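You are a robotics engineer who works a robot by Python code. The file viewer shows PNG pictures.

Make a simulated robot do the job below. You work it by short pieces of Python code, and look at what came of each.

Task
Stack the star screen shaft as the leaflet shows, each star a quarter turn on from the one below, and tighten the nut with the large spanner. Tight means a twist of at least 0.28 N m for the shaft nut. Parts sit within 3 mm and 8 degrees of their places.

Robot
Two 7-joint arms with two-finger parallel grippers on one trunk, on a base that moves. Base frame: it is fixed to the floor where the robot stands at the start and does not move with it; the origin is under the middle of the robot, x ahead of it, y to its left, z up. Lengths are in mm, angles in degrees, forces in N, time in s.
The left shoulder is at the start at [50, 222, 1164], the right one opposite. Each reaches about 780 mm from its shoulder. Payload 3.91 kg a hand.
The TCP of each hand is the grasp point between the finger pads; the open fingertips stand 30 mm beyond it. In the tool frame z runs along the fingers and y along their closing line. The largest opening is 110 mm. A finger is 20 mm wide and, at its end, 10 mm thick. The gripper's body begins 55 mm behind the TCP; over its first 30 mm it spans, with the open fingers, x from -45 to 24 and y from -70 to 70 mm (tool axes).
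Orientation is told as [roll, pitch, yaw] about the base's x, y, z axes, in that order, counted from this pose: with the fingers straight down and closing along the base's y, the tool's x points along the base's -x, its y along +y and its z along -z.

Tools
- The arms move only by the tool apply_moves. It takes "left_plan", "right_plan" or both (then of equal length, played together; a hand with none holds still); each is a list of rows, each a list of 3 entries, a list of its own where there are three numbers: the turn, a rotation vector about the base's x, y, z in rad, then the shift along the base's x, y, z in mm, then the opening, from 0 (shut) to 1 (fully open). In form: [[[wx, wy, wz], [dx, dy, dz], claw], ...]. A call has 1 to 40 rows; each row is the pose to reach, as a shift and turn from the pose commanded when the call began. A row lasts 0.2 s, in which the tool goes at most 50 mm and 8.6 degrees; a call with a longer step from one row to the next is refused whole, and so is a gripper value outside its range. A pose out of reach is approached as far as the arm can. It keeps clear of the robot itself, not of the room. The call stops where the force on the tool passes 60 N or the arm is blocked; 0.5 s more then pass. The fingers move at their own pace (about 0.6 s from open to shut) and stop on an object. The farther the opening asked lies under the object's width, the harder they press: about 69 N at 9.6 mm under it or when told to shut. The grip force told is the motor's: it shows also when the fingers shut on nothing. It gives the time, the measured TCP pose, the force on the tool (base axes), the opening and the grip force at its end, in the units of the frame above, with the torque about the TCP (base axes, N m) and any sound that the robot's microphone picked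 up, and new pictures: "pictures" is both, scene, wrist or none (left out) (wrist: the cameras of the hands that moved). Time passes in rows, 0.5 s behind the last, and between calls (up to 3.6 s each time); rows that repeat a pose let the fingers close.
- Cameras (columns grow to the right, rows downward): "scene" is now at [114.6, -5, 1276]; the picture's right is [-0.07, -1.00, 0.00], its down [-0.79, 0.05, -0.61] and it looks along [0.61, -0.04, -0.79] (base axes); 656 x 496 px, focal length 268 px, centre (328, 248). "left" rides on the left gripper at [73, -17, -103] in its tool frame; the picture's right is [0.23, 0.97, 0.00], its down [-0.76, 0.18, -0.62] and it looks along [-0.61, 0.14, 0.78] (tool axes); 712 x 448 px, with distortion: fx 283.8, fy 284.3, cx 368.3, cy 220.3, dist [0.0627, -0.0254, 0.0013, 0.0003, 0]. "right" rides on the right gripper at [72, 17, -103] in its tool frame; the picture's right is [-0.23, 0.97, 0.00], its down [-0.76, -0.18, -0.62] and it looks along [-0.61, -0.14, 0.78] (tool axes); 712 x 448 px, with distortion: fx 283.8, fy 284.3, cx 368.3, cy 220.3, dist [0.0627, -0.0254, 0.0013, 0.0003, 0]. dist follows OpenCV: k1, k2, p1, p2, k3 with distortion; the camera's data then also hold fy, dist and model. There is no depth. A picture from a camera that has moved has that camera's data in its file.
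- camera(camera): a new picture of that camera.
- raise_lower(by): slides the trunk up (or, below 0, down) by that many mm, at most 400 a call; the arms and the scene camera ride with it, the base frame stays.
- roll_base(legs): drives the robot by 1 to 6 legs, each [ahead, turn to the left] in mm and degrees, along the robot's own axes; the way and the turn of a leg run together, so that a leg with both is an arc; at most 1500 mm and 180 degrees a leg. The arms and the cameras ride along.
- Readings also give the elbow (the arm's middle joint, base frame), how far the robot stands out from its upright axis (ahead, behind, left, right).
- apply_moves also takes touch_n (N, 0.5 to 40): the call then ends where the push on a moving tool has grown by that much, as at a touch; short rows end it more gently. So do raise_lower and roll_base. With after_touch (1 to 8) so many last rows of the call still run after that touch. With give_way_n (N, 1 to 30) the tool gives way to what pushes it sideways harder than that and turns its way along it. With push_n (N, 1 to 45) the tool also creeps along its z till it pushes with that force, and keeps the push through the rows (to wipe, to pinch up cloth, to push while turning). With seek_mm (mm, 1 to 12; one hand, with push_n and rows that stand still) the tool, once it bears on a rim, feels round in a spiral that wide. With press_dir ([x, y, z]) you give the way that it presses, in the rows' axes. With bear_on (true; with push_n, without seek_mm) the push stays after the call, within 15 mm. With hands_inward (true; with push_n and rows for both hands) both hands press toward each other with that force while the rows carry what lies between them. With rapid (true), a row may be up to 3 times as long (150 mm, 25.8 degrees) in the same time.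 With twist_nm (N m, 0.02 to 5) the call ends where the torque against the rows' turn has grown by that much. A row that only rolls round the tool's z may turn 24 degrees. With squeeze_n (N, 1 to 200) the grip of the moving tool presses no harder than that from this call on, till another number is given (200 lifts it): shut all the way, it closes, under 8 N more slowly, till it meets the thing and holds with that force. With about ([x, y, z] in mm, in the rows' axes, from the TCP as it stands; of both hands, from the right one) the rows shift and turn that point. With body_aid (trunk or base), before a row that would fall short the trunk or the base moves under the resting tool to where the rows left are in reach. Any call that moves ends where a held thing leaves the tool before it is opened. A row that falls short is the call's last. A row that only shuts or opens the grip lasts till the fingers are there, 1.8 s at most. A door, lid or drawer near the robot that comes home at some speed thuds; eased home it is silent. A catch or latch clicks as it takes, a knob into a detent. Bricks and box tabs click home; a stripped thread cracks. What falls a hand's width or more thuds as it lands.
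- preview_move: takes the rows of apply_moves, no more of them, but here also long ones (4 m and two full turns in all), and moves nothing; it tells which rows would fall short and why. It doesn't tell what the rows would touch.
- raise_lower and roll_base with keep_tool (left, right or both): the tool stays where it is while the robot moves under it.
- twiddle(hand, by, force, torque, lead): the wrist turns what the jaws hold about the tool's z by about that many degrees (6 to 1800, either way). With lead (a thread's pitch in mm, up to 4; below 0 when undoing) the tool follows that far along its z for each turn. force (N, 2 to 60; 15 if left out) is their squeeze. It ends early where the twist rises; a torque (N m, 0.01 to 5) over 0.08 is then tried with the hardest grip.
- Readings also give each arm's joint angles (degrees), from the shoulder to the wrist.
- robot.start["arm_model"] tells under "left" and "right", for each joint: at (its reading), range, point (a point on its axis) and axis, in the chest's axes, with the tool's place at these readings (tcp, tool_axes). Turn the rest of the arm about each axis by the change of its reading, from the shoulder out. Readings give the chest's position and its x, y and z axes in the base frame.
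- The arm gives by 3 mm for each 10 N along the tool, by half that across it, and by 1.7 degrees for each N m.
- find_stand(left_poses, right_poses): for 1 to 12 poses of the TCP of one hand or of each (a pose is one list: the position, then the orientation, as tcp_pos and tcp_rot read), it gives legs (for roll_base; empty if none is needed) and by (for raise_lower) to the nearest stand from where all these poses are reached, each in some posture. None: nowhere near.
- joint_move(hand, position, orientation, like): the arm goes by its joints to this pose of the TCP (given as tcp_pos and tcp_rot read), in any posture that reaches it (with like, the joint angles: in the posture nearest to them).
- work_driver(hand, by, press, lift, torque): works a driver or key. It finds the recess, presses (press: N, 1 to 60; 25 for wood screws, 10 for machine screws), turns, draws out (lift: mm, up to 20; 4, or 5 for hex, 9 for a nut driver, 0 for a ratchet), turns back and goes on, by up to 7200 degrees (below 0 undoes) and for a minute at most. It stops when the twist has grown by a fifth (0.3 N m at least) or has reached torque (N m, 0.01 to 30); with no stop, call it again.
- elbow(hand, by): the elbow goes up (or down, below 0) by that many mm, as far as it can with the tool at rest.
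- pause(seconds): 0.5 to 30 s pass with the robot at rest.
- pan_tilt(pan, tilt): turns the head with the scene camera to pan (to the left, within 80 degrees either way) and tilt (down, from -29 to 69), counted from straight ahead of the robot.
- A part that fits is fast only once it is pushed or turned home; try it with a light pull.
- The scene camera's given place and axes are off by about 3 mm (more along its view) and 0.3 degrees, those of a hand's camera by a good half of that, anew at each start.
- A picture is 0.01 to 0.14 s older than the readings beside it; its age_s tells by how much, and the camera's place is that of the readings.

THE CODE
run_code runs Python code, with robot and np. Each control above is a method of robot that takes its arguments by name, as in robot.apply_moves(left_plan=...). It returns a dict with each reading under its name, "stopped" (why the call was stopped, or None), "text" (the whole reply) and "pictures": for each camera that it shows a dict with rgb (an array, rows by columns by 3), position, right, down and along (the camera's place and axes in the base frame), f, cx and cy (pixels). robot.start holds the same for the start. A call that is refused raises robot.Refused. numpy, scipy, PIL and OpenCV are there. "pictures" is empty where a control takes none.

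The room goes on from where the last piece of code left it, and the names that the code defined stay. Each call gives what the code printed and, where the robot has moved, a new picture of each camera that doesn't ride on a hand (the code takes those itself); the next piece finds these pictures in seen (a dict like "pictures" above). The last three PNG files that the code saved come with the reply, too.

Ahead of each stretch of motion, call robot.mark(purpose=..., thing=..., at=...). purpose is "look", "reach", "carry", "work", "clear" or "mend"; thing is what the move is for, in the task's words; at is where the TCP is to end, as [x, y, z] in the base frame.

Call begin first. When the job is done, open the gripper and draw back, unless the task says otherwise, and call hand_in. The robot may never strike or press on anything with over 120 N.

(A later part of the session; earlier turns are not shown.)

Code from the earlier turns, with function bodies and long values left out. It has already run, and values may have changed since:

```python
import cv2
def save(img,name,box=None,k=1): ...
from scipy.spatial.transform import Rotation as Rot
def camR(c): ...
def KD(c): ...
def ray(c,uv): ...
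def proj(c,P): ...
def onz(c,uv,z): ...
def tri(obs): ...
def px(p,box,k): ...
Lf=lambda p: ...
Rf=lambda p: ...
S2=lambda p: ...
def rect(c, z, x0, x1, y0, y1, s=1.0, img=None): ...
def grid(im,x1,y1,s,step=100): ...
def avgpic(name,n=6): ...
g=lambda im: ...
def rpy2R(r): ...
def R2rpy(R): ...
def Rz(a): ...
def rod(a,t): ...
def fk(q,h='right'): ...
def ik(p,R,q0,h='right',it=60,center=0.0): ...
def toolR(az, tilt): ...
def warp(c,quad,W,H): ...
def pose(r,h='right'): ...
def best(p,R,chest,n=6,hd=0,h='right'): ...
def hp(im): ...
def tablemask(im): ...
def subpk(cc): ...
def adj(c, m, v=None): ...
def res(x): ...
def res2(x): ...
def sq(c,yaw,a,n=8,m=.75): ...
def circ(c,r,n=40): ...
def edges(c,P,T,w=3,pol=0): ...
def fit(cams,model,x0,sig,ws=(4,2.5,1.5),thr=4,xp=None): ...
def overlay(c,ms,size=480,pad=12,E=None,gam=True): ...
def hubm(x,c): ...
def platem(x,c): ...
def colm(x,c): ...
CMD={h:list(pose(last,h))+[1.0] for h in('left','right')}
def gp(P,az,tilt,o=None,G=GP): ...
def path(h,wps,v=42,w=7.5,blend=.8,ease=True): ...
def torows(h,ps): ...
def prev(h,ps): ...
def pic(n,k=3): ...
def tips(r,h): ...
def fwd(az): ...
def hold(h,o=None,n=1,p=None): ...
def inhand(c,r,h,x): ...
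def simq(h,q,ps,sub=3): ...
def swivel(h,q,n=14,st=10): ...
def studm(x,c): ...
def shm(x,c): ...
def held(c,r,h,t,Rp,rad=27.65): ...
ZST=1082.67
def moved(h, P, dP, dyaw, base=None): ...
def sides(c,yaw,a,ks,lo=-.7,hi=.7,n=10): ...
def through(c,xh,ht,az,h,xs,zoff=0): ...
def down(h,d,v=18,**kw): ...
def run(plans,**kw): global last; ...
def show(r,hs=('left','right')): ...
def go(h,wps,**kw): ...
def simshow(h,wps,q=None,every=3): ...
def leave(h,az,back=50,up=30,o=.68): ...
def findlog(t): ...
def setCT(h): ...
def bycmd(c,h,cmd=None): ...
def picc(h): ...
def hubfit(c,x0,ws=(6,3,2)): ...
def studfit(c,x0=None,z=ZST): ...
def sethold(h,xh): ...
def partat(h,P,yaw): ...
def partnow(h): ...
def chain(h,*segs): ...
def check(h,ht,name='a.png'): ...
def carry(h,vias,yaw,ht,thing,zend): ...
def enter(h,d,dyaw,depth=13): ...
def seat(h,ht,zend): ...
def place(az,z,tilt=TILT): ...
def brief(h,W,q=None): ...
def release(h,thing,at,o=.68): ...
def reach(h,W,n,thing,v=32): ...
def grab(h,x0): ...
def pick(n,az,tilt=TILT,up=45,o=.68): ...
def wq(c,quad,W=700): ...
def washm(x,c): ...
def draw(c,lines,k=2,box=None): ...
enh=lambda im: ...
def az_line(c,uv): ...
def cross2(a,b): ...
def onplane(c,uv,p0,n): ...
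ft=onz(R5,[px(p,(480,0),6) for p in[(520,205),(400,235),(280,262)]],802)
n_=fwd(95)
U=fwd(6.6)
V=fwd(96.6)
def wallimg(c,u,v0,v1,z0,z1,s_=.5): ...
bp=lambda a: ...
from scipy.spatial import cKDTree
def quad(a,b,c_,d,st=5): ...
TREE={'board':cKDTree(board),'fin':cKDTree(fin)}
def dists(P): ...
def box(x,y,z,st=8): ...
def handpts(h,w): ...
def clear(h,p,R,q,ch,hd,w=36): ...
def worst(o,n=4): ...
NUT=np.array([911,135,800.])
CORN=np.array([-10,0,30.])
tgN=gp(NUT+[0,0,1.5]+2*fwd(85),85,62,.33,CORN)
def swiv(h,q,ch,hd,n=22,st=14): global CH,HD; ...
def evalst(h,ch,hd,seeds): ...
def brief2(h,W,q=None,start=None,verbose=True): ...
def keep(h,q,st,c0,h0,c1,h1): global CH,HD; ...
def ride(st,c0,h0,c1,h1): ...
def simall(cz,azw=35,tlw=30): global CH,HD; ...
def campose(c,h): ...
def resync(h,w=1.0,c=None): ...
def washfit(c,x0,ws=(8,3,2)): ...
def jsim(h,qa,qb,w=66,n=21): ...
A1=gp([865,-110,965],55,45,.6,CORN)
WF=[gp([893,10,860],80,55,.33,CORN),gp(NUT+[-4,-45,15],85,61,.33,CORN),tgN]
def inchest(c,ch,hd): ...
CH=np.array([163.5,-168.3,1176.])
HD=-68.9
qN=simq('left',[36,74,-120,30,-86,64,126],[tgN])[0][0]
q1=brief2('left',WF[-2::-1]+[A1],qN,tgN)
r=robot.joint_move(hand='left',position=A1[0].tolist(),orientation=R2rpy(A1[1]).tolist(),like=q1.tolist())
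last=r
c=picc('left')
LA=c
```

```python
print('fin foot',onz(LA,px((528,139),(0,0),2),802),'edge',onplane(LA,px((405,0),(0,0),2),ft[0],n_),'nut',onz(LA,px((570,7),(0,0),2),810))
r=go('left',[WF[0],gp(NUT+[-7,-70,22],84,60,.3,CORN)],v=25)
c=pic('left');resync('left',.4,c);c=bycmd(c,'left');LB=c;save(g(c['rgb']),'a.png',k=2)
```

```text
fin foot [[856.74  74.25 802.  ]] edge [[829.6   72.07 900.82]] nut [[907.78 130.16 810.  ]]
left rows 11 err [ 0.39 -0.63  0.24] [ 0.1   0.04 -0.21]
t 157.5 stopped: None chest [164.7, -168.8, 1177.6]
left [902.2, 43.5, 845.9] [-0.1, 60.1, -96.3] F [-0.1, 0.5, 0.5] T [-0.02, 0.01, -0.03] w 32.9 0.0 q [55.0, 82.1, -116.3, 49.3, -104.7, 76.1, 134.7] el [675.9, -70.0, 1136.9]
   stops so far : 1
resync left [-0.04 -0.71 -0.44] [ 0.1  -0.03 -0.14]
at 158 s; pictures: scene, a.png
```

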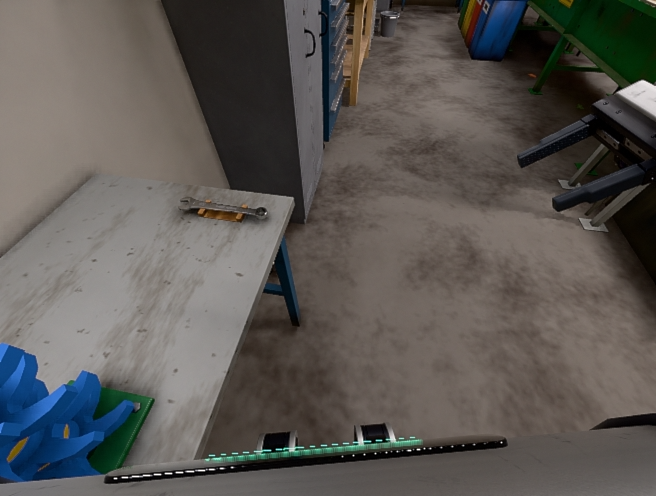

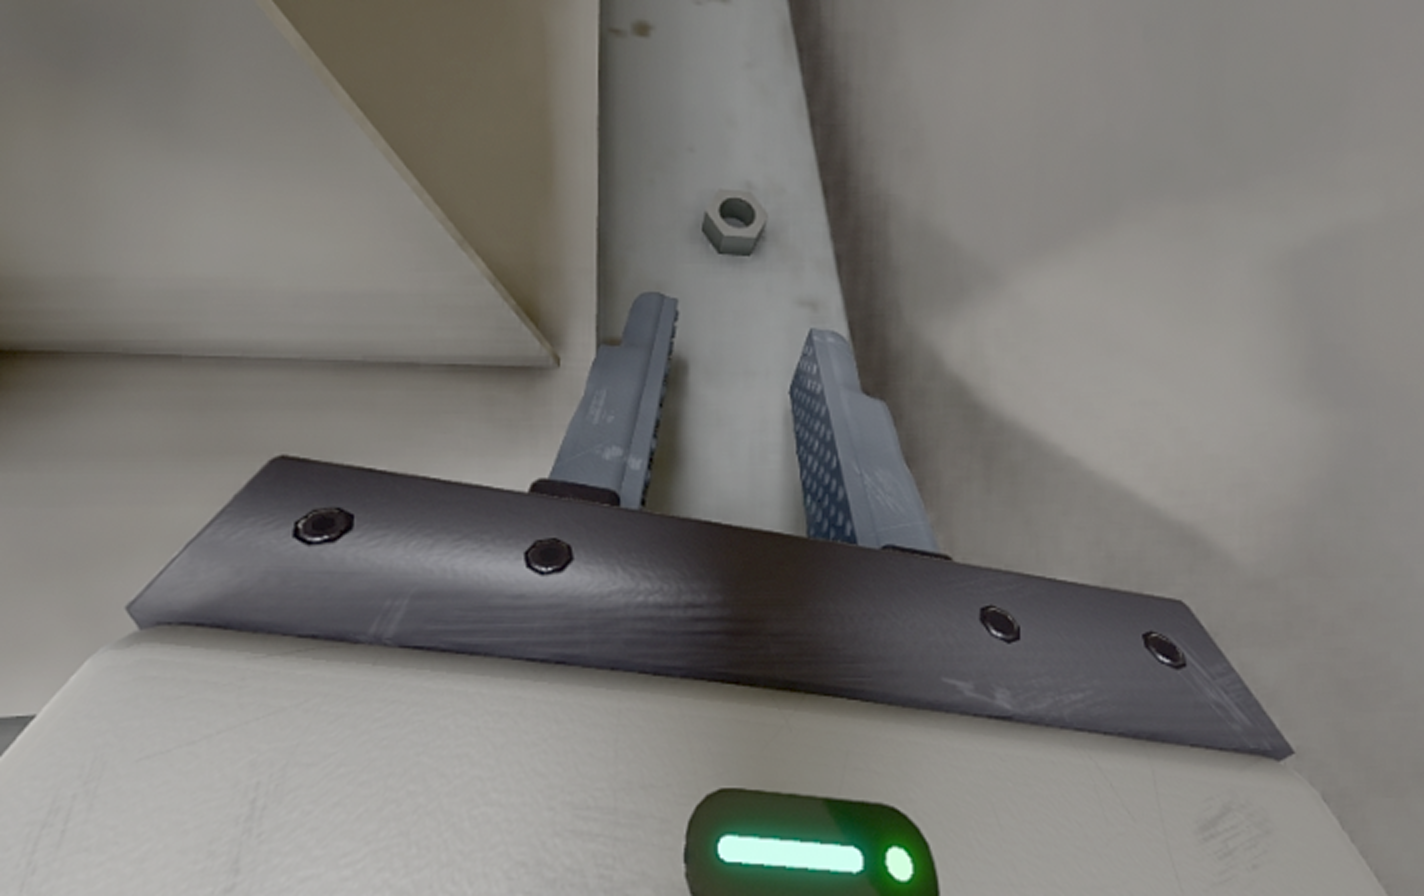

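```python
def hexa(c,yaw,af,n=4,m=.6,ks=range(6)):
    P=[];N=[]
    for k in ks:
        Rk=Rz(yaw+60*k)
        for t in np.linspace(-m,m,n): P.append(np.array(c)+Rk@[af/2,t*af/2/3**.5,0]);N.append(Rk@[0,1,0])
    return np.array(P),np.array(N)
def nutm(x,c): return [hexa(x[:3],x[3],x[4]),circ(x[:3],x[5],16)+(1,)]
p=onz(LB,px((737,211),(0,0),2),811)[0];print(p,tri([(LB,px((737,211),(0,0),2)),(LA,px((570,5),(0,0),2))]))
XN,inf=fit([LB],nutm,[*p,95,19,6],[3,3,.5,10,1,1],ws=(2,1.5),thr=1.5);print(XN,inf['med'])
print('bottom near edge',onz(LB,[px((719,253),(0,0),2),px((751,254),(0,0),2)],800))
fe=onplane(LB,[px(p,(0,0),2) for p in[(558,364),(400,180),(257,0)]],onz(LB,px((558,365),(0,0),2),802)[0],n_);print(fe)
print('back edge u',onz(LB,[px(p,(0,0),2) for p in[(790,20),(843,320)]],800)@U)
save(np.hstack([overlay(LB,nutm(XN,0),600),g(rect(LB,811,XN[0]-20,XN[0]+20,XN[1]-20,XN[1]+20,15))]),'a.png')
fin=quad([682,59,802],fe[0],fe[0]+(fe[2]-fe[0])*(200/(fe[2,2]-fe[0,2])),[794,69,1003],2);TREE['fin']=cKDTree(fin)
NUT=np.r_[XN[:2],800]
for az in(80,83,86,89):
    for tl in(60,63,66):
        t_=gp(NUT+[0,0,1.2]+1.5*fwd(az),az,tl,.3,CORN);q=simq('left',last['left_joint angles'],path('left',[t_],v=15))[-1]
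        print(az,tl,round(q[0][3]),worst(clear('left',t_[0],t_[1],q[0],CH,HD),5))
```

```text
[907.75 131.42 811.  ] (array([905.98, 123.27, 819.49]), [[-0.2, 0.2], [0.1, -0.2]])
[907.72 130.88 810.98  94.9   18.68   6.08] 0.04
bottom near edge [[903.78 122.67 800.  ]
 [915.02 124.17 800.  ]]
[[856.7   72.87 802.63]
 [836.5   71.11 869.29]
 [829.22  70.47 897.78]]
back edge u [953.52 952.97]
80 60 45 [('hand-fin', 1), ('arm-board', 1), ('hand-wall', 15), ('fing-fin', 16), ('hand-table', 22)]
80 63 43 [('hand-fin', 0), ('arm-board', 8), ('fing-fin', 15), ('hand-table', 16), ('hand-wall', 16)]
80 66 41 [('hand-fin', 0), ('hand-table', 11), ('arm-board', 13), ('fing-fin', 14), ('hand-wall', 17)]
83 60 39 [('hand-fin', 1), ('arm-board', 6), ('hand-wall', 12), ('fing-fin', 19), ('hand-table', 22)]
83 63 37 [('hand-fin', 1), ('arm-board', 11), ('hand-wall', 13), ('hand-table', 16), ('fing-fin', 18)]
83 66 34 [('hand-fin', 1), ('hand-table', 11), ('hand-wall', 13), ('arm-stack', 15), ('fing-fin', 17)]
86 60 33 [('hand-fin', 3), ('hand-wall', 8), ('arm-board', 9), ('arm-stack', 21), ('hand-table', 22)]
86 63 29 [('hand-fin', 4), ('hand-wall', 9), ('arm-stack', 12), ('arm-board', 16), ('hand-table', 16)]
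86 66 25 [('arm-stack', 2), ('hand-fin', 4), ('hand-wall', 10), ('hand-table', 11), ('fing-fin', 20)]
89 60 23 [('hand-wall', 5), ('hand-fin', 8), ('arm-stack', 8), ('arm-board', 14), ('hand-table', 22)]
89 63 17 [('arm-stack', -5), ('hand-wall', 5), ('hand-fin', 8), ('hand-table', 16), ('arm-board', 20)]
89 66 6 [('arm-stack', -28), ('hand-wall', 6), ('hand-fin', 9), ('hand-table', 11), ('fing-fin', 22)]
at 158 s; pictures: a.png
```

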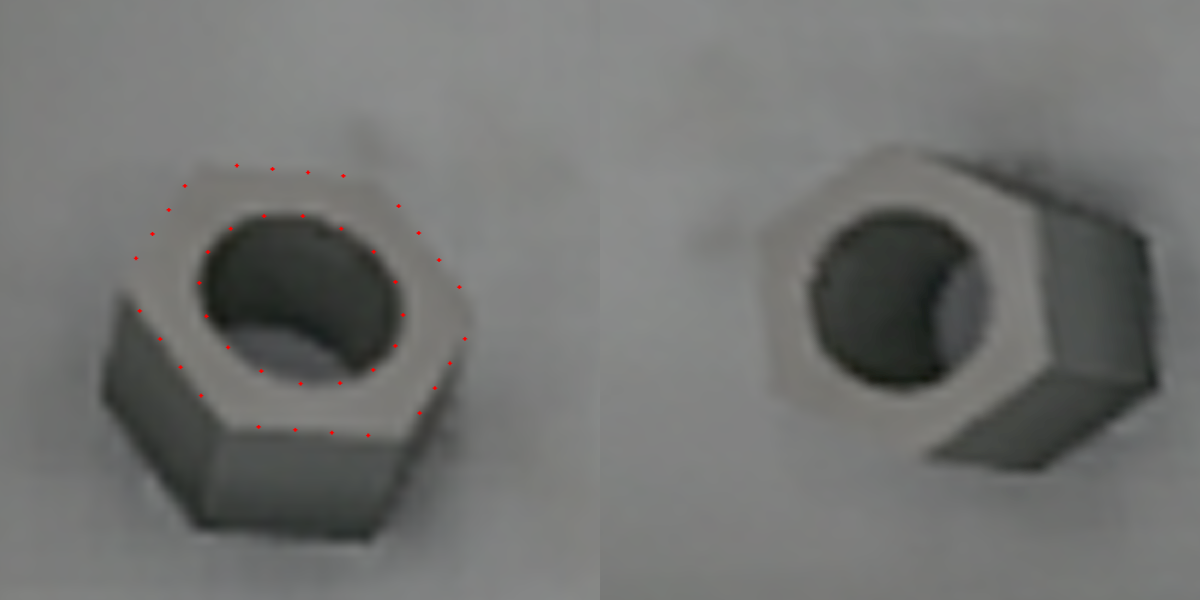

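```python
NUT=np.array([908.2,132.2,800])
tgN=gp(NUT+[0,0,1.2]+2.0*fwd(87),87,61,.3,CORN)
W=[gp(NUT+[0,0,6]-22*fwd(87),87,61,.3,CORN),tgN]
brief2('left',W)
r=go('left',W,v=9,touch_n=3)
c=picc('left');LC=c
xn,inf=fit([c],nutm,[*NUT[:2],809.5,95,18.9,6.15],[3,3,3,5,.05,.3],ws=(4,2,1.5),thr=1.5);print(xn,inf['med'])
p,R,_=CMD['left'];print('from pad corner',Rz(-87)@(xn[:3]-p-R@CORN))
save(np.hstack([cv2.resize(g(c['rgb']),None,fx=1.25,fy=1.25),overlay(c,nutm(xn,0),560,25)]),'a.png')
```

```text
[906.  89. 829.] [  43.   76. -119.   34.  -90.   69.  128.] err 0.0 m 28 el [ 673.  -83. 1104.] [('hand-wall', 11), ('hand-fin', 18), ('arm-stack', 20)]
[907. 113. 824.] [  36.   74. -118.   28.  -84.   65.  124.] err 0.0 m 26 el [ 669.  -81. 1090.] [('hand-fin', 4), ('hand-wall', 7), ('arm-board', 12)]
left rows 10 err [0.11 0.36 0.81] [-0.21 -0.23 -0.34]
t 160.8 stopped: None chest [164.8, -168.7, 1177.6]
left [907.3, 113.2, 825.3] [0.5, 60.8, -92.9] F [0.4, 0.4, -1.0] T [0.01, 0.02, -0.04] w 32.9 0.1 q [35.4, 74.6, -116.9, 29.1, -84.6, 64.8, 125.1] el [669.9, -79.6, 1093.2]
   stops so far : 1
[907.66 132.33 809.03  95.7   18.9    6.18] 0.04
from pad corner [-1.9   0.54  7.83]
at 161 s; pictures: scene, a.png
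```

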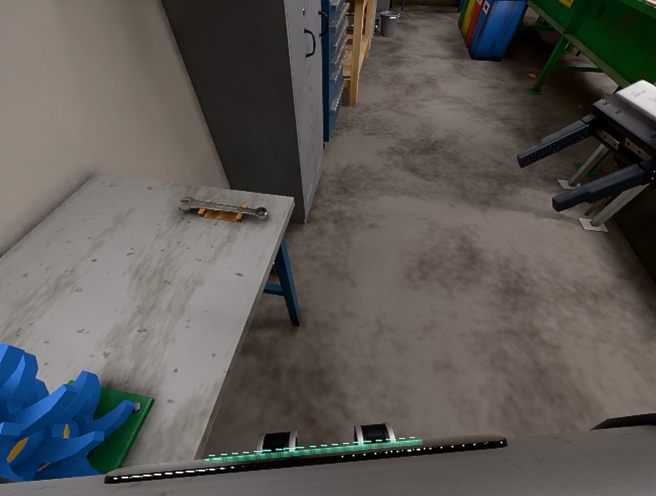

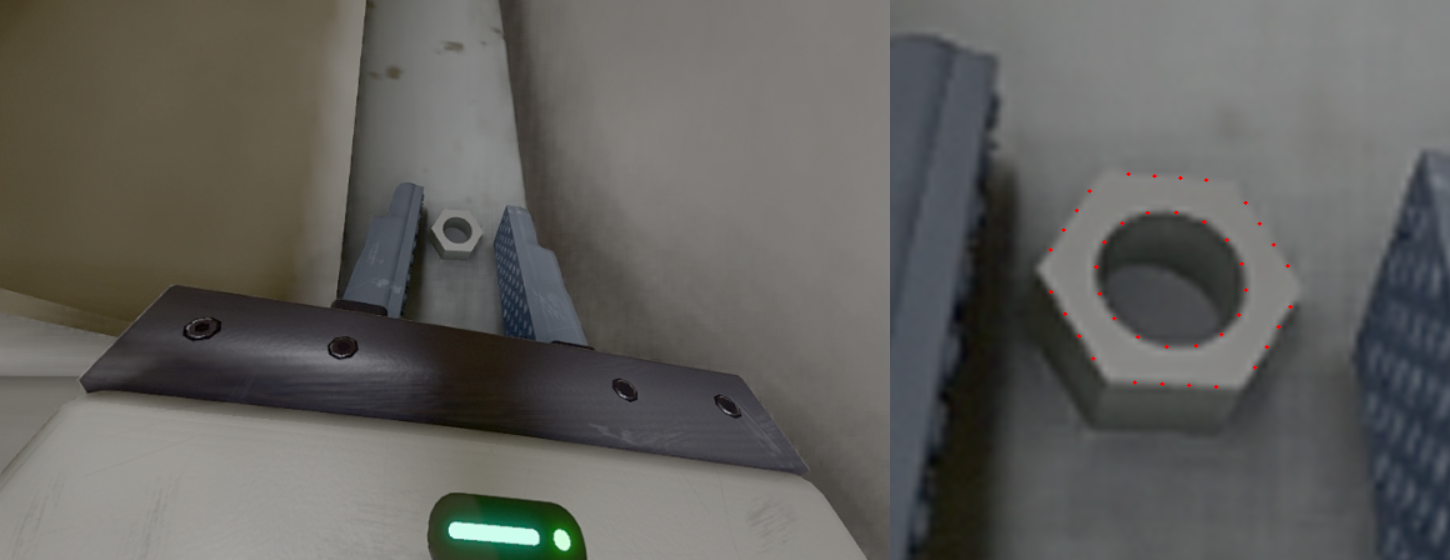

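```python
r=run({'left':hold('left',0)},squeeze_n=30)
c=picc('left');LD=c
def nutfit(c,x0,ws=(4,2,1.5),sy=8): return fit([c],nutm,[*x0[:4],18.9,6.15],[3,3,3,sy,.05,.3],ws=ws,thr=1.5)
xn,inf=nutfit(c,xn);print(xn,inf['med'])
save(np.hstack([cv2.resize(g(c['rgb']),None,fx=1.25,fy=1.25),overlay(c,nutm(xn,0),560,25)]),'a.png')
```

```text
left rows 1 err [0.11 0.06 0.61] [-0.21 -0.23 -0.24]
t 161.9 stopped: None chest [164.8, -168.8, 1177.6]
left [907.3, 112.9, 825.1] [0.5, 60.8, -92.8] F [-0.3, 0.7, -0.3] T [0.02, 0.02, 0.03] w 20.5 26.6 q [35.4, 74.6, -116.9, 29.1, -84.6, 64.8, 125.0] el [669.9, -79.6, 1093.2]
   left_mean force : [-0.05, -0.41, 0.14]
   right_mean force : [0.08, -0.03, -0.03]
   stops so far : 1
[908.01 132.8  809.07  96.59  18.9    6.18] 0.08
at 162 s; pictures: scene, a.png
```

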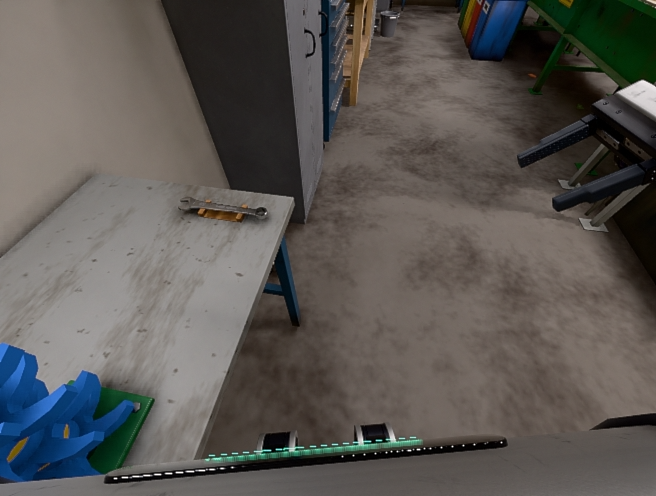

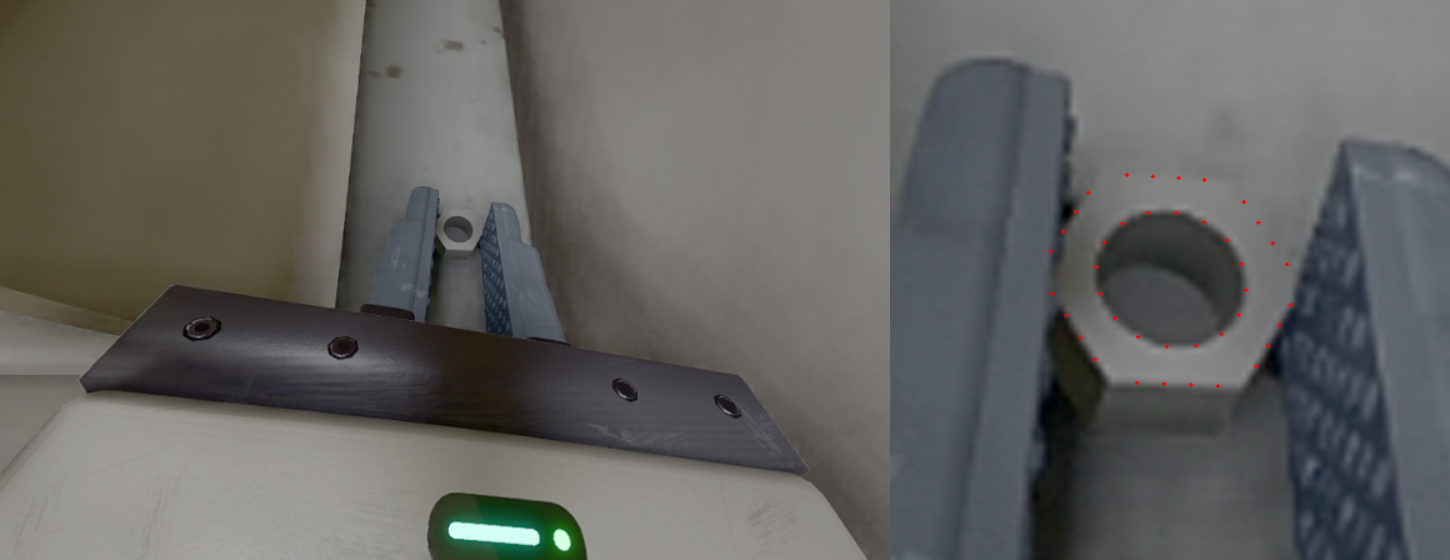

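```python
sethold('left',np.r_[xn[:3],87])
CH=np.array([164.7,-168.7,1177.]);HD=-68.9
fin_=partat('left',[555,-150,1135],-100)
WO=[gp(NUT+[0,0,7]-22*fwd(87),87,61,0,CORN),gp(NUT+[-5,-70,22],84,60,0,CORN),gp([893,10,860],80,55,0,CORN),gp([865,-110,965],55,45,0,CORN)]
WO2=[gp([780,-310,1050],-20,45,0,CORN),gp([560,-480,1120],-100,50,0,CORN),ride(fin_,CH,7.5,CH,HD)]
q=brief2('left',WO+WO2)
HD=7.5;brief2('left',[partat('left',[551,-178.7,1090],-100),partat('left',[551,-178.7,1090],-140)],q,fin_);HD=-68.9
```

```text
[906.  89. 830.] [  43.   76. -118.   35.  -91.   69.  129.] err 0.0 m 29 el [ 675.  -82. 1106.] [('hand-wall', 11), ('hand-fin', 18), ('arm-stack', 22)]
[901.  41. 846.] [  56.   82. -117.   50. -105.   77.  135.] err 0.0 m 29 el [ 678.  -71. 1137.] [('hand-wall', 14), ('hand-fin', 28), ('arm-stack', 28)]
[890.  -9. 885.] [  68.   92. -110.   68. -117.   87.  136.] err 0.0 m 28 el [ 670.  -34. 1167.] [('hand-wall', 27), ('hand-board', 38), ('fing-fin', 43)]
[ 857. -122.  993.] [  79.  104.  -91.  101. -128.  102.  121.] err 0.0 m 13 el [ 646.   17. 1187.] [('hand-board', 35), ('hand-wall', 48), ('arm-stack', 68)]
[ 767. -305. 1078.] [  84.  106.  -77.  130. -127.   82.   75.] err 0.0 m 13 el [ 639.   28. 1188.] [('hand-stack', 81), ('arm-stack', 86), ('hand-board', 101)]
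[ 563. -464. 1147.] [ 91.  87. -70. 129. -88.  57.  15.] err 0.0 m 7 el [ 678.  -59. 1185.] [('arm-stack', 63), ('hand-stack', 111), ('arm-board', 139)]
[ 295. -542. 1150.] [ 83.  35. -68. 100. -50.  64. -48.] err 0.0 m 15 el [ 627. -314. 1152.] [('arm-stack', 27), ('arm-board', 140), ('hand-stack', 179)]
[ 554. -159. 1105.] [ 79.  33. -72. 101. -55.  58. -49.] err 0.0 m 43 el [ 421.  235. 1132.] [('fing-stack', 0), ('hand-stack', 66), ('arm-stack', 165)]
[ 566. -166. 1105.] [ 82.   8. -71.  62. -43. 101. -83.] err 0.0 m 14 el [ 475.  121. 1143.] [('fing-stack', 0), ('hand-stack', 65), ('arm-stack', 155)]
at 162 s; pictures: none, as the robot has not moved
```

```python
robot.mark(purpose='carry',thing='shaft nut',at=partat('left',[551,-178.7,1090],-100)[0].tolist())
ps=chain('left',(WO[:1],dict(v=12,ease=False)),(WO[1:],dict(v=28)))
t=prev('left',ps);assert 'every row' in t,t
r=run({'left':ps})
c=picc('left');save(g(c['rgb']),'a.png',k=1.5)
assert not r['stopped'] and r['left_gripper_width']>15
r=robot.raise_lower(by=30);last=r;CH=CH+[0,0,30]
for h in CMD: CMD[h][0]=CMD[h][0]+[0,0,30]
WO2[0][0]=WO2[0][0]+[0,0,20];WO2[1][0]=WO2[1][0]+[0,0,10];WO2[2][0]=WO2[2][0]+[0,0,10]
brief2('left',WO2)
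r=go('left',WO2,v=40)
print(worst(clear('left',*pose(r,'left'),r['left_joint angles'],CH,HD)))
```

```text
left rows 14 err [-1.19 -0.52 -0.18] [-0.2   0.06 -0.17]
t 165.3 stopped: None chest [164.8, -168.8, 1178.2]
left [855.7, -122.1, 993.1] [0.1, 44.8, -125.1] F [-0.1, -1.0, -0.3] T [0.0, -0.01, 0.05] w 20.5 27.1 q [79.8, 103.8, -91.6, 100.8, -128.1, 102.0, 120.6] el [644.2, 19.8, 1188.2]
   stops so far : 1
[ 767. -305. 1098.] [  85.  106.  -80.  131. -129.   81.   76.] err 0.0 m 13 el [ 639.   29. 1216.] [('hand-stack', 99), ('fing-board', 100), ('hand-board', 107)]
[ 563. -464. 1157.] [ 91.  88. -74. 131. -91.  54.  15.] err 0.0 m 6 el [ 677.  -54. 1213.] [('arm-stack', 89), ('hand-stack', 126), ('arm-board', 157)]
[ 295. -542. 1160.] [ 82.  36. -71. 101. -50.  62. -51.] err 0.0 m 13 el [ 630. -310. 1178.] [('arm-stack', 54), ('arm-board', 157), ('hand-stack', 187)]
Traceback (most recent call last):
  File "code91", line 12, in <module>
    r=go('left',WO2,v=40)
  File "code31", line 28, in go
    ps=path(h,wps,**pk);t=prev(h,ps);assert 'every row' in t,t
                                            ^^^^^^^^^^^^^^^^
AssertionError: left hand would fall short: row 25, 26, 27, 28, 29, 30, 31, 32 (row 25: joint 3, 6, 7 at its end (1 is at the shoulder); short by 13.0 mm and 160.0 degrees; another posture of the arm reaches the last pose; with body_aid the robot looks for a place from which the rows are in reach)
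at 166 s; pictures: scene, a.png
```

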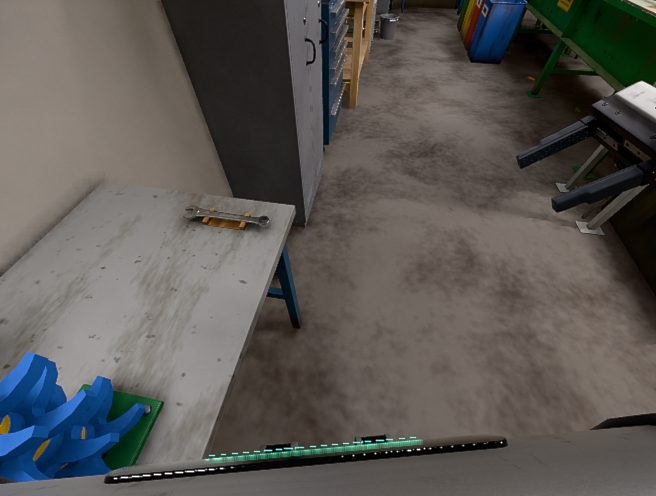

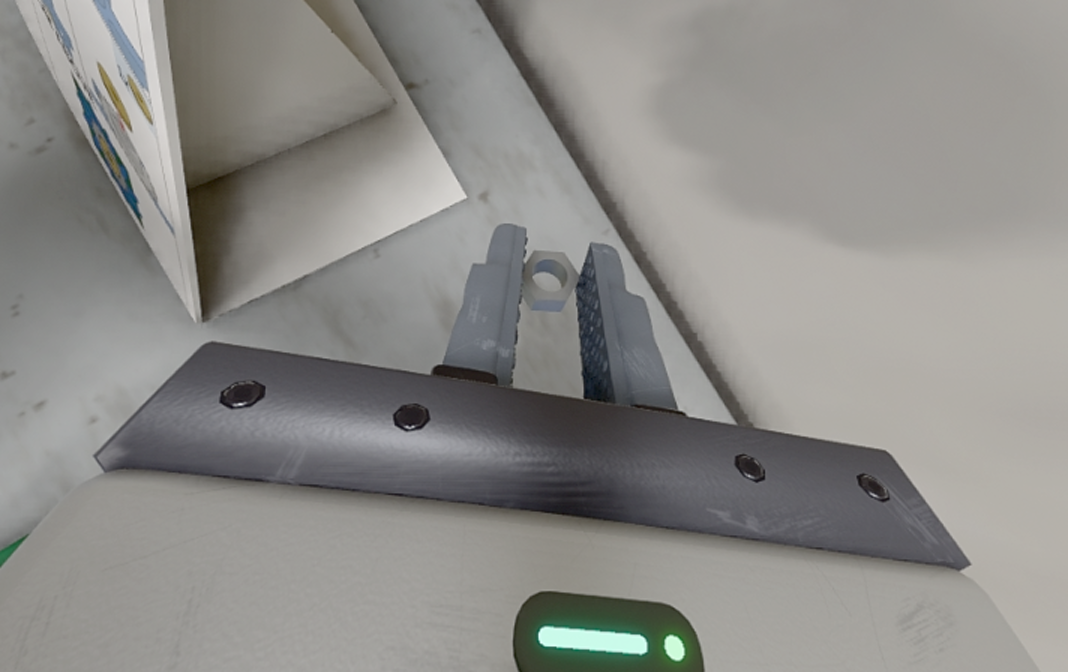

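```python
def torows(h,ps):
    out=[];pv=np.zeros(3)
    for p,R,o in ps:
        rv=Rot.from_matrix(R@CMD[h][1].T).as_rotvec();a=np.linalg.norm(rv)
        if a>1e-6:
            alt=rv*(1-2*np.pi/a)
            if np.linalg.norm(alt-pv)<np.linalg.norm(rv-pv): rv=alt
        pv=rv;out.append([rv.tolist(),(p-CMD[h][0]).tolist(),float(np.clip(o,0,1))])
    return out
ps=path('left',WO2,v=40);print(len(ps),prev('left',ps))
r=go('left',WO2,v=40)
cl=clear('left',*pose(r,'left'),r['left_joint angles'],CH,HD);print(worst(cl))
el=CH+Rz(76.4)@(np.array(r['left_elbow'])-CH);print('elbow after the turn',el)
assert not r['stopped'] and el[1]<300 and el[2]>1160
r=robot.roll_base(legs=[[0,76]]);last=r;show(r);print(r['robot x, y, heading'])
CH=np.array(r['chest position']);HD=r['robot x, y, heading'][2]
for h in CMD: CMD[h]=list(pose(r,h))+[CMD[h][2]];resync(h,1)
c=picc('left');save(g(c['rgb']),'a.png',k=2)
```

```text
32 every row is in reach
left rows 32 err [-1.68 -0.91  1.08] [0.04 0.2  0.01]
t 173.2 stopped: None chest [164.8, -168.1, 1205.6]
left [292.9, -543.1, 1161.5] [0.1, 61.2, 3.7] F [0.6, -0.4, -0.5] T [-0.03, 0.03, 0.02] w 20.5 25.9 q [81.6, 36.3, -70.5, 100.6, -49.7, 61.9, -50.4] el [625.9, -310.0, 1176.4]
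   stops so far : 1
[('arm-stack', 60), ('hand-stack', 292), ('arm-table', 315), ('arm-board', 316)]
elbow after the turn [ 410.49  246.34 1176.4 ]
t 176.9 stopped: None chest [164.6, -168.2, 1205.6]
left [557.6, -133.4, 1159.6] [0.0, 60.9, 79.9] F [0.3, 0.1, -0.1] T [-0.01, 0.03, -0.01] w 20.5 26.1 q [81.7, 36.3, -70.5, 100.7, -49.9, 61.9, -50.1] el [412.7, 250.2, 1179.5]
right [566.8, -431.6, 1117.6] [0.2, 54.0, -83.6] F [1.2, -1.0, 0.2] T [0.0, -0.02, 0.01] w 74.7 0.1 q [69.2, 87.8, -64.3, 102.8, -37.5, 80.2, -76.6] el [308.3, -673.6, 1204.5]
   stops so far : 1
[165.2, -166.1, 6.9]
resync left [ 0.21  0.79 -0.36] [-0.01  0.02  0.08]
resync right [-0.28  0.13 -0.45] [0.06 0.04 0.05]
at 177 s; pictures: scene, a.png
```

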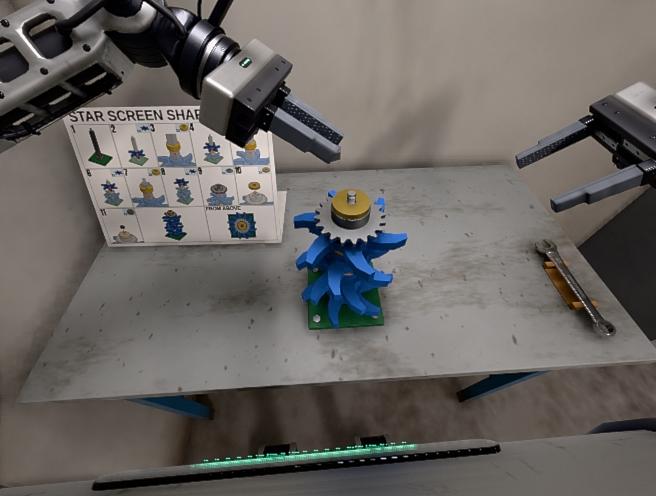

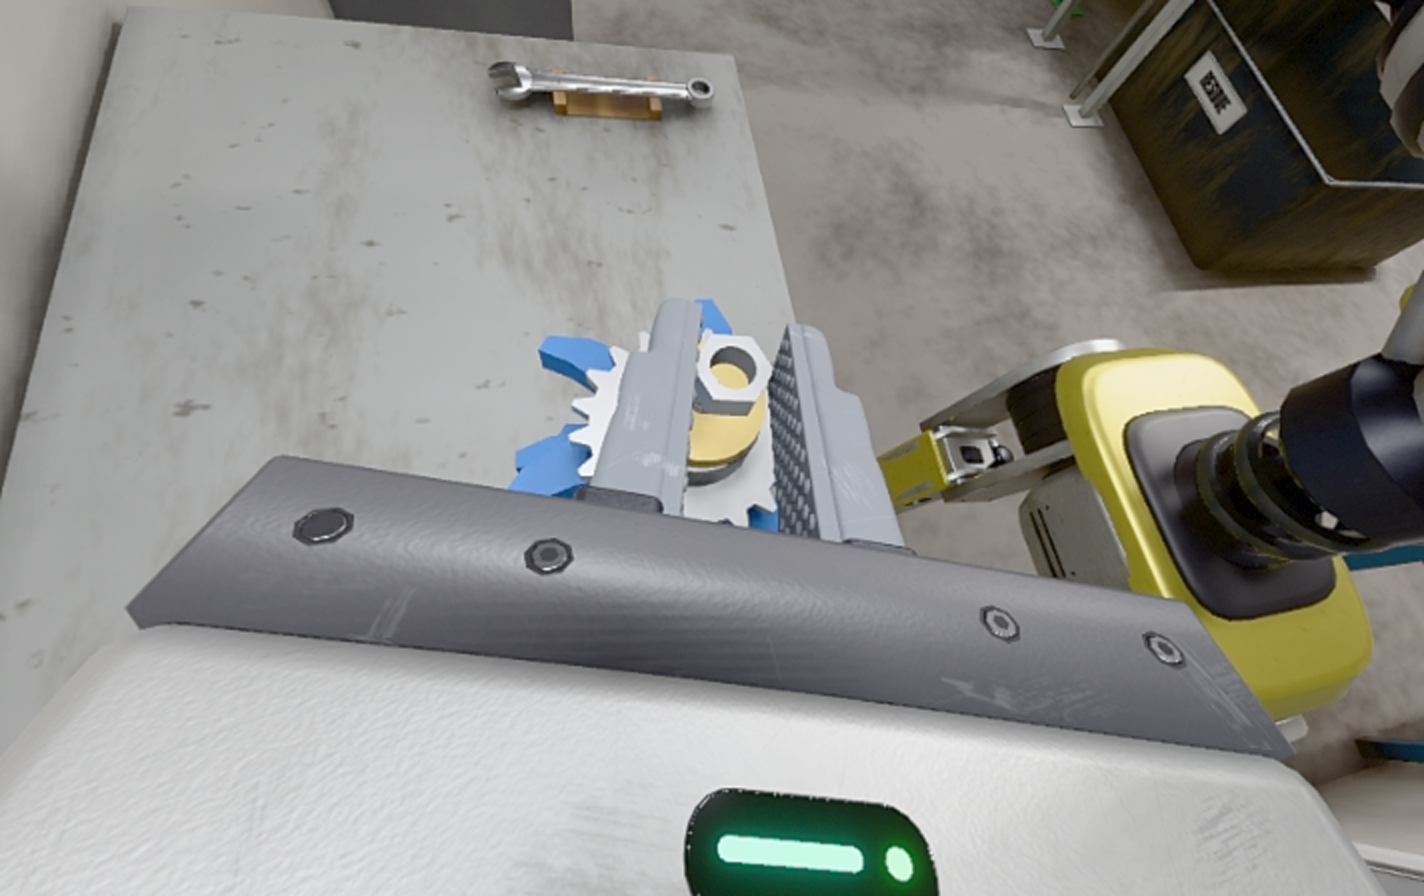

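```python
LS2=c
AZ0=-62
W=[partat('left',[551,-178.8,1110],AZ0)]
brief2('left',W+[partat('left',[551,-178.8,1090],AZ0),partat('left',[551,-178.8,1090],-142)])
ps=chain('left',(W,dict(v=30)),([partat('left',[551,-178.8,1095],AZ0)],dict(v=10)))
t=prev('left',ps);assert 'every row' in t,t
r=run({'left':ps})
c=picc('left');pn=partnow('left')
xn,inf=nutfit(c,[*pn[:3],pn[3]+9.5]);print(pn,xn,inf['med'])
def arc(cn,r_,a0,a1,n=10):
    t=np.radians(np.linspace(a0,a1,n));return np.array(cn)+r_*np.c_[np.cos(t),np.sin(t),0*t],np.c_[-np.sin(t),np.cos(t),0*t]
sm=lambda x,c:[arc(x[:3],4.9,AZ0-65,AZ0+65)]
xs_,inf=fit([c],sm,[551,-178.8,ZST],[3,3,.01],ws=(3,2,1.5));print(xs_,inf['med'])
save(overlay(c,nutm(xn,0)+sm(xs_,0)+[circ([*xs_[:2],1066.5],26.1)],900,5),'a.png')
S=pic('scene');save(overlay(S,nutm(xn,0)+studm(np.r_[xs_,4.9],0),700,22),'b.png');LN=c
```

```text
[ 541. -161. 1125.] [  93.   41.  -90.  130. -118.   34.   36.] err 0.0 m 14 el [ 400.  267. 1217.] [('fing-stack', 19), ('hand-stack', 81), ('arm-stack', 178)]
[ 541. -161. 1105.] [  89.   41.  -91.  130. -123.   34.   37.] err 0.0 m 14 el [ 400.  267. 1203.] [('fing-stack', 0), ('hand-stack', 66), ('arm-stack', 165)]
[ 567. -166. 1105.] [ 83.   9. -79.  61. -39.  99. -89.] err 0.0 m 16 el [ 477.  122. 1175.] [('fing-stack', 0), ('hand-stack', 62), ('arm-board', 156)]
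left rows 10 err [-0.13 -0.14  1.28] [ 0.11 -0.21 -0.26]
t 179.1 stopped: None chest [163.2, -170.3, 1205.2]
left [541.3, -161.4, 1111.7] [-0.5, 61.0, 117.3] F [-0.1, 0.2, 0.6] T [0.0, 0.01, 0.01] w 20.5 26.8 q [89.6, 41.1, -89.9, 129.3, -120.5, 34.2, 34.6] el [396.3, 267.3, 1201.8]
   stops so far : 1
[ 551.  -178.8 1095.   -62. ] [ 550.92 -178.66 1094.64  -53.89   18.9     6.18] 0.09
[ 550.78 -177.94 1082.67] 0.08
at 179 s; pictures: scene, a.png, b.png
```

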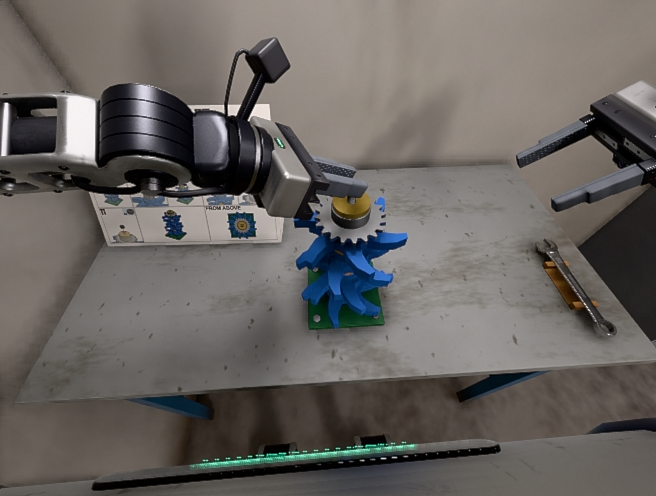

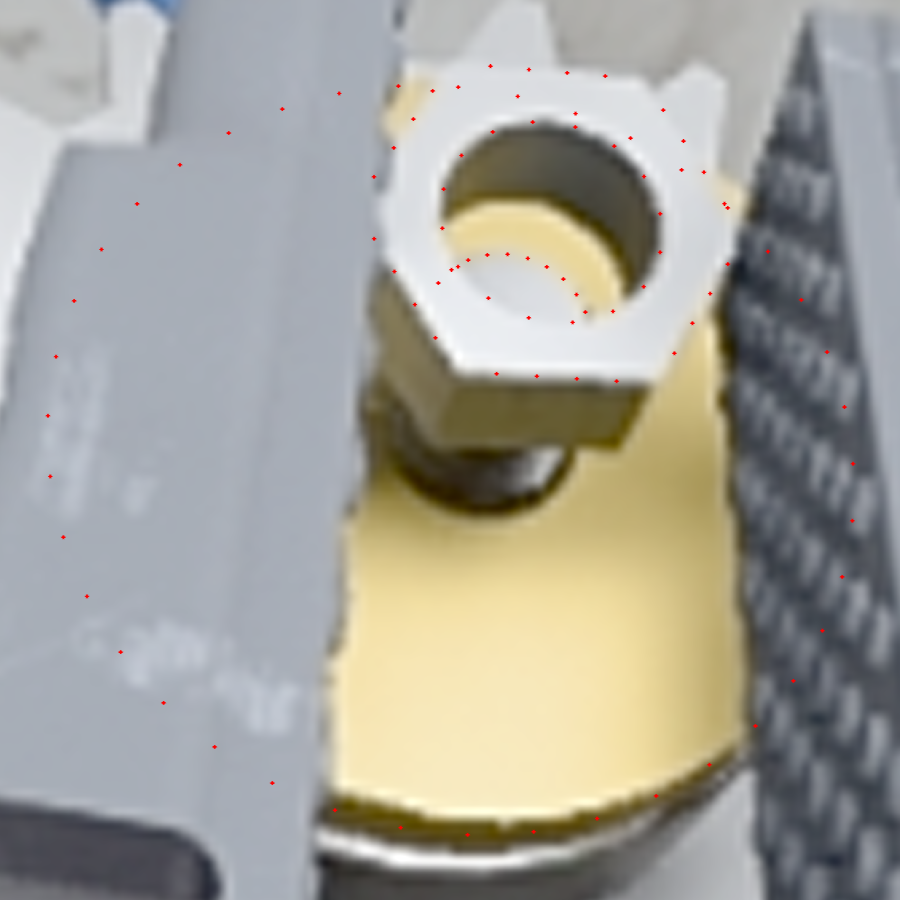

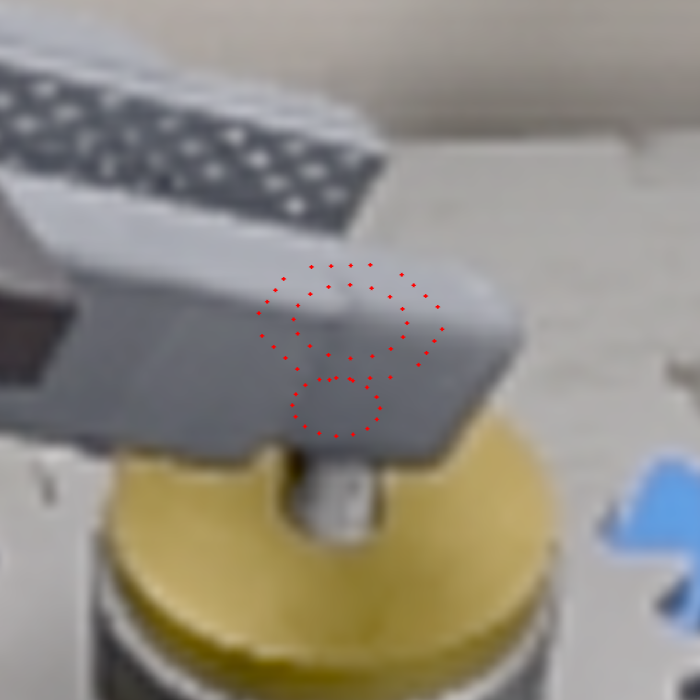

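```python
sethold('left',np.r_[xn[:3],AZ0])
P=partnow('left')[:3]
r=run({'left':[moved('left',P,np.array([0,.4,-z]),0) for z in(1.5,3,4.5,6,7.5,9,10.5)]},touch_n=3)
def nutlook(az):
    c=picc('left');pn=partnow('left')
    xn,inf=nutfit(c,[*pn[:3],pn[3]+8.5]);print(pn,xn,inf['med'])
    sm=lambda x,c:[arc(x[:3],4.9,az-65,az+65)]
    xs_,inf=fit([c],sm,[*xn[:2],ZST],[3,3,.01],ws=(3,2,1.5));print(xs_,inf['med'])
    save(overlay(c,nutm(xn,0)+sm(xs_,0),800,30),'a.png');return c,xn,xs_
c,xn,xs_=nutlook(AZ0)
```

```text
left rows 7 err [0.27 0.46 1.28] [ 0.09 -0.17 -0.25]
t 181.0 stopped: None chest [163.0, -170.3, 1205.1]
left [541.7, -160.4, 1101.2] [-0.4, 61.0, 117.4] F [-1.0, -1.0, -0.8] T [0.01, 0.05, -0.04] w 20.4 26.1 q [87.7, 41.2, -90.3, 129.1, -122.3, 33.7, 34.5] el [398.4, 267.2, 1196.0]
   stops so far : 1
[ 550.92 -178.26 1084.14  -62.  ] [ 550.85 -178.   1084.56  -52.85   18.9     6.18] 0.1
[ 550.99 -178.31 1082.67] 0.02
at 181 s; pictures: scene, a.png
```

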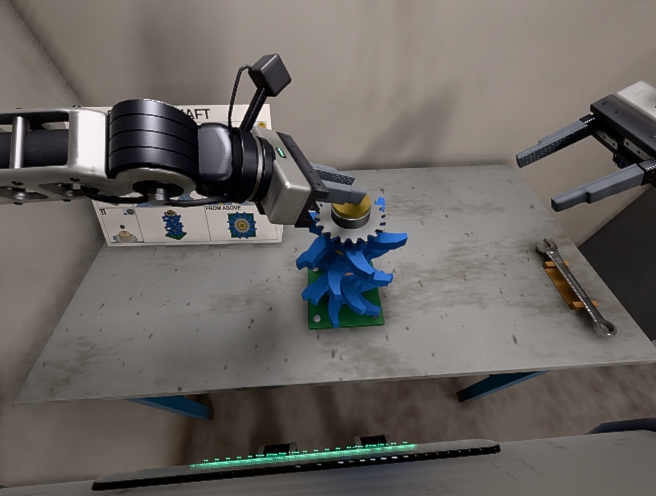

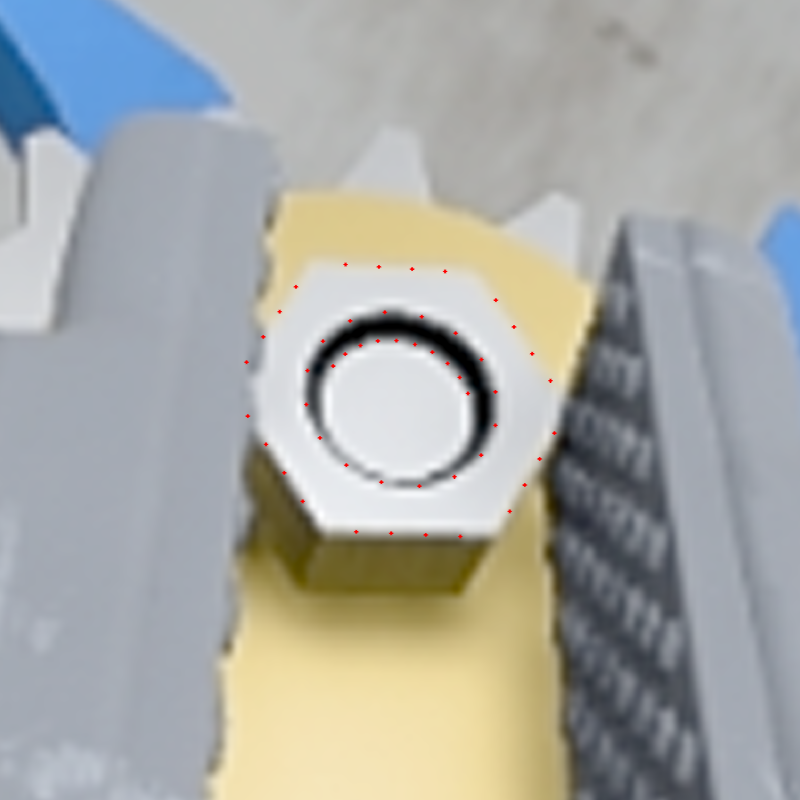

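```python
P=partnow('left')[:3]
r=run({'left':[moved('left',P,np.array([-.1,-.15,-z]),0) for z in(1.5,3,4.5,6,7.5,9,10.5)]},touch_n=3)
c,xn,xs_=nutlook(AZ0)
```

```text
left rows 7 err [ 0.27  0.71 11.68] [-0.18 -0.31 -0.25]
  cmd set on the line, off 2.2 [ 541.43 -160.86 1099.92]
t 182.1 stopped: stopped in row 3 (left hand): the force on the tool changed by as much as was asked; the commanded pose now lies on the row's line, as far along as the tool got chest [163.1, -170.3, 1205.1]
left [541.6, -160.3, 1101.1] [-0.4, 61.3, 117.4] F [-0.9, -0.7, -0.1] T [0.04, -0.03, 0.0] w 20.4 25.9 q [87.2, 41.3, -90.0, 129.3, -123.0, 33.8, 34.9] el [396.9, 267.3, 1195.0]
   stops so far : 1
[ 550.92 -178.26 1084.14  -62.  ] [ 550.88 -178.15 1084.36  -52.31   18.9     6.2 ] 0.1
[ 551.   -178.3  1082.67] 0.03
at 182 s; pictures: scene, a.png
```

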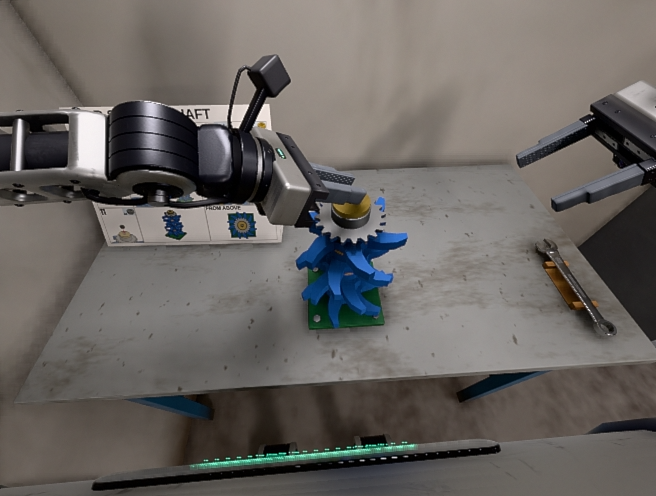

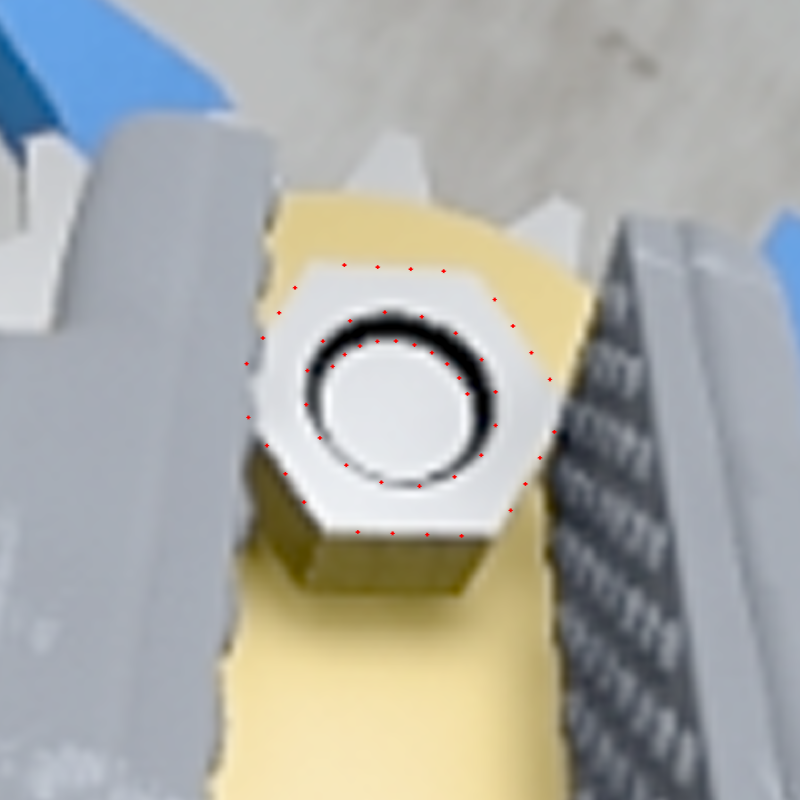

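```python
TIP=np.array([0,0,30.])
tgT=gp([551.0,-178.3,1077.5],-82.5,0,.3,TIP)
W=[gp([551,-178.3,1084],-72,30,.3,TIP),tgT]
brief2('left',W)
robot.mark(purpose='reach',thing='shaft nut',at=tgT[0].tolist())
r=run({'left':hold('left',.32)},squeeze_n=200)
r=go('left',W,v=25)
c=pic('left');c=bycmd(c,'left');print(campose(c,'left')[0]-CMD['left'][0])
xn,inf=nutfit(c,[551,-178.3,1084.8,-52.5]);print(xn,inf['med'])
xw=fit([c],lambda x,c:[arc(x[:3],26.1,-82.5-50,-82.5+50,20)],[551,-178.3,1066.8],[3,3,.01])[0];print(xw)
save(np.hstack([cv2.resize(g(c['rgb']),None,fx=1.25,fy=1.25),overlay(c,nutm(xn,0),560,25)]),'a.png');LT0=c
```

```text
[ 546. -164. 1110.] [106.  26. -93. 112. -79.  58.   7.] err 0.0 m 15 el [ 437.  204. 1279.] [('fing-stack', 0), ('hand-stack', 64), ('arm-stack', 163)]
[ 551. -178. 1108.] [112.   5. -97.  90. -68.  85.  -7.] err 0.0 m 28 el [ 463.   96. 1315.] [('fing-stack', 10), ('hand-stack', 78), ('arm-stack', 175)]
left rows 1 err [0.07 1.76 0.78] [-0.18 -0.31 -0.25]
t 182.6 stopped: None chest [163.2, -170.3, 1205.1]
left [541.5, -159.1, 1100.7] [-0.4, 61.3, 117.4] F [-0.4, 0.1, -0.7] T [0.0, 0.01, 0.0] w 35.4 0.1 q [87.3, 41.3, -90.1, 129.1, -122.8, 33.7, 34.7] el [396.9, 267.3, 1195.0]
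   left_mean force : [-0.21, -0.14, -0.43]
   right_mean force : [0.13, 0.04, -0.46]
   stops so far : 1
left rows 10 err [-1.8  0.8 -0.2] [-0.09 -0.11 -0.1 ]
t 185.1 stopped: None chest [163.1, -170.2, 1205.6]
left [549.2, -177.5, 1107.3] [-0.1, 0.1, 97.4] F [1.1, 0.1, 0.1] T [0.02, -0.03, 0.0] w 32.8 0.1 q [111.0, 4.6, -96.2, 89.7, -69.0, 85.9, -6.8] el [459.5, 97.4, 1311.1]
   stops so far : 1
[-1.47  2.56 -0.83]
[ 551.71 -178.26 1084.07  -51.87   18.9     6.31] 0.09
[ 551.45 -180.49 1066.8 ]
at 185 s; pictures: scene, a.png
```

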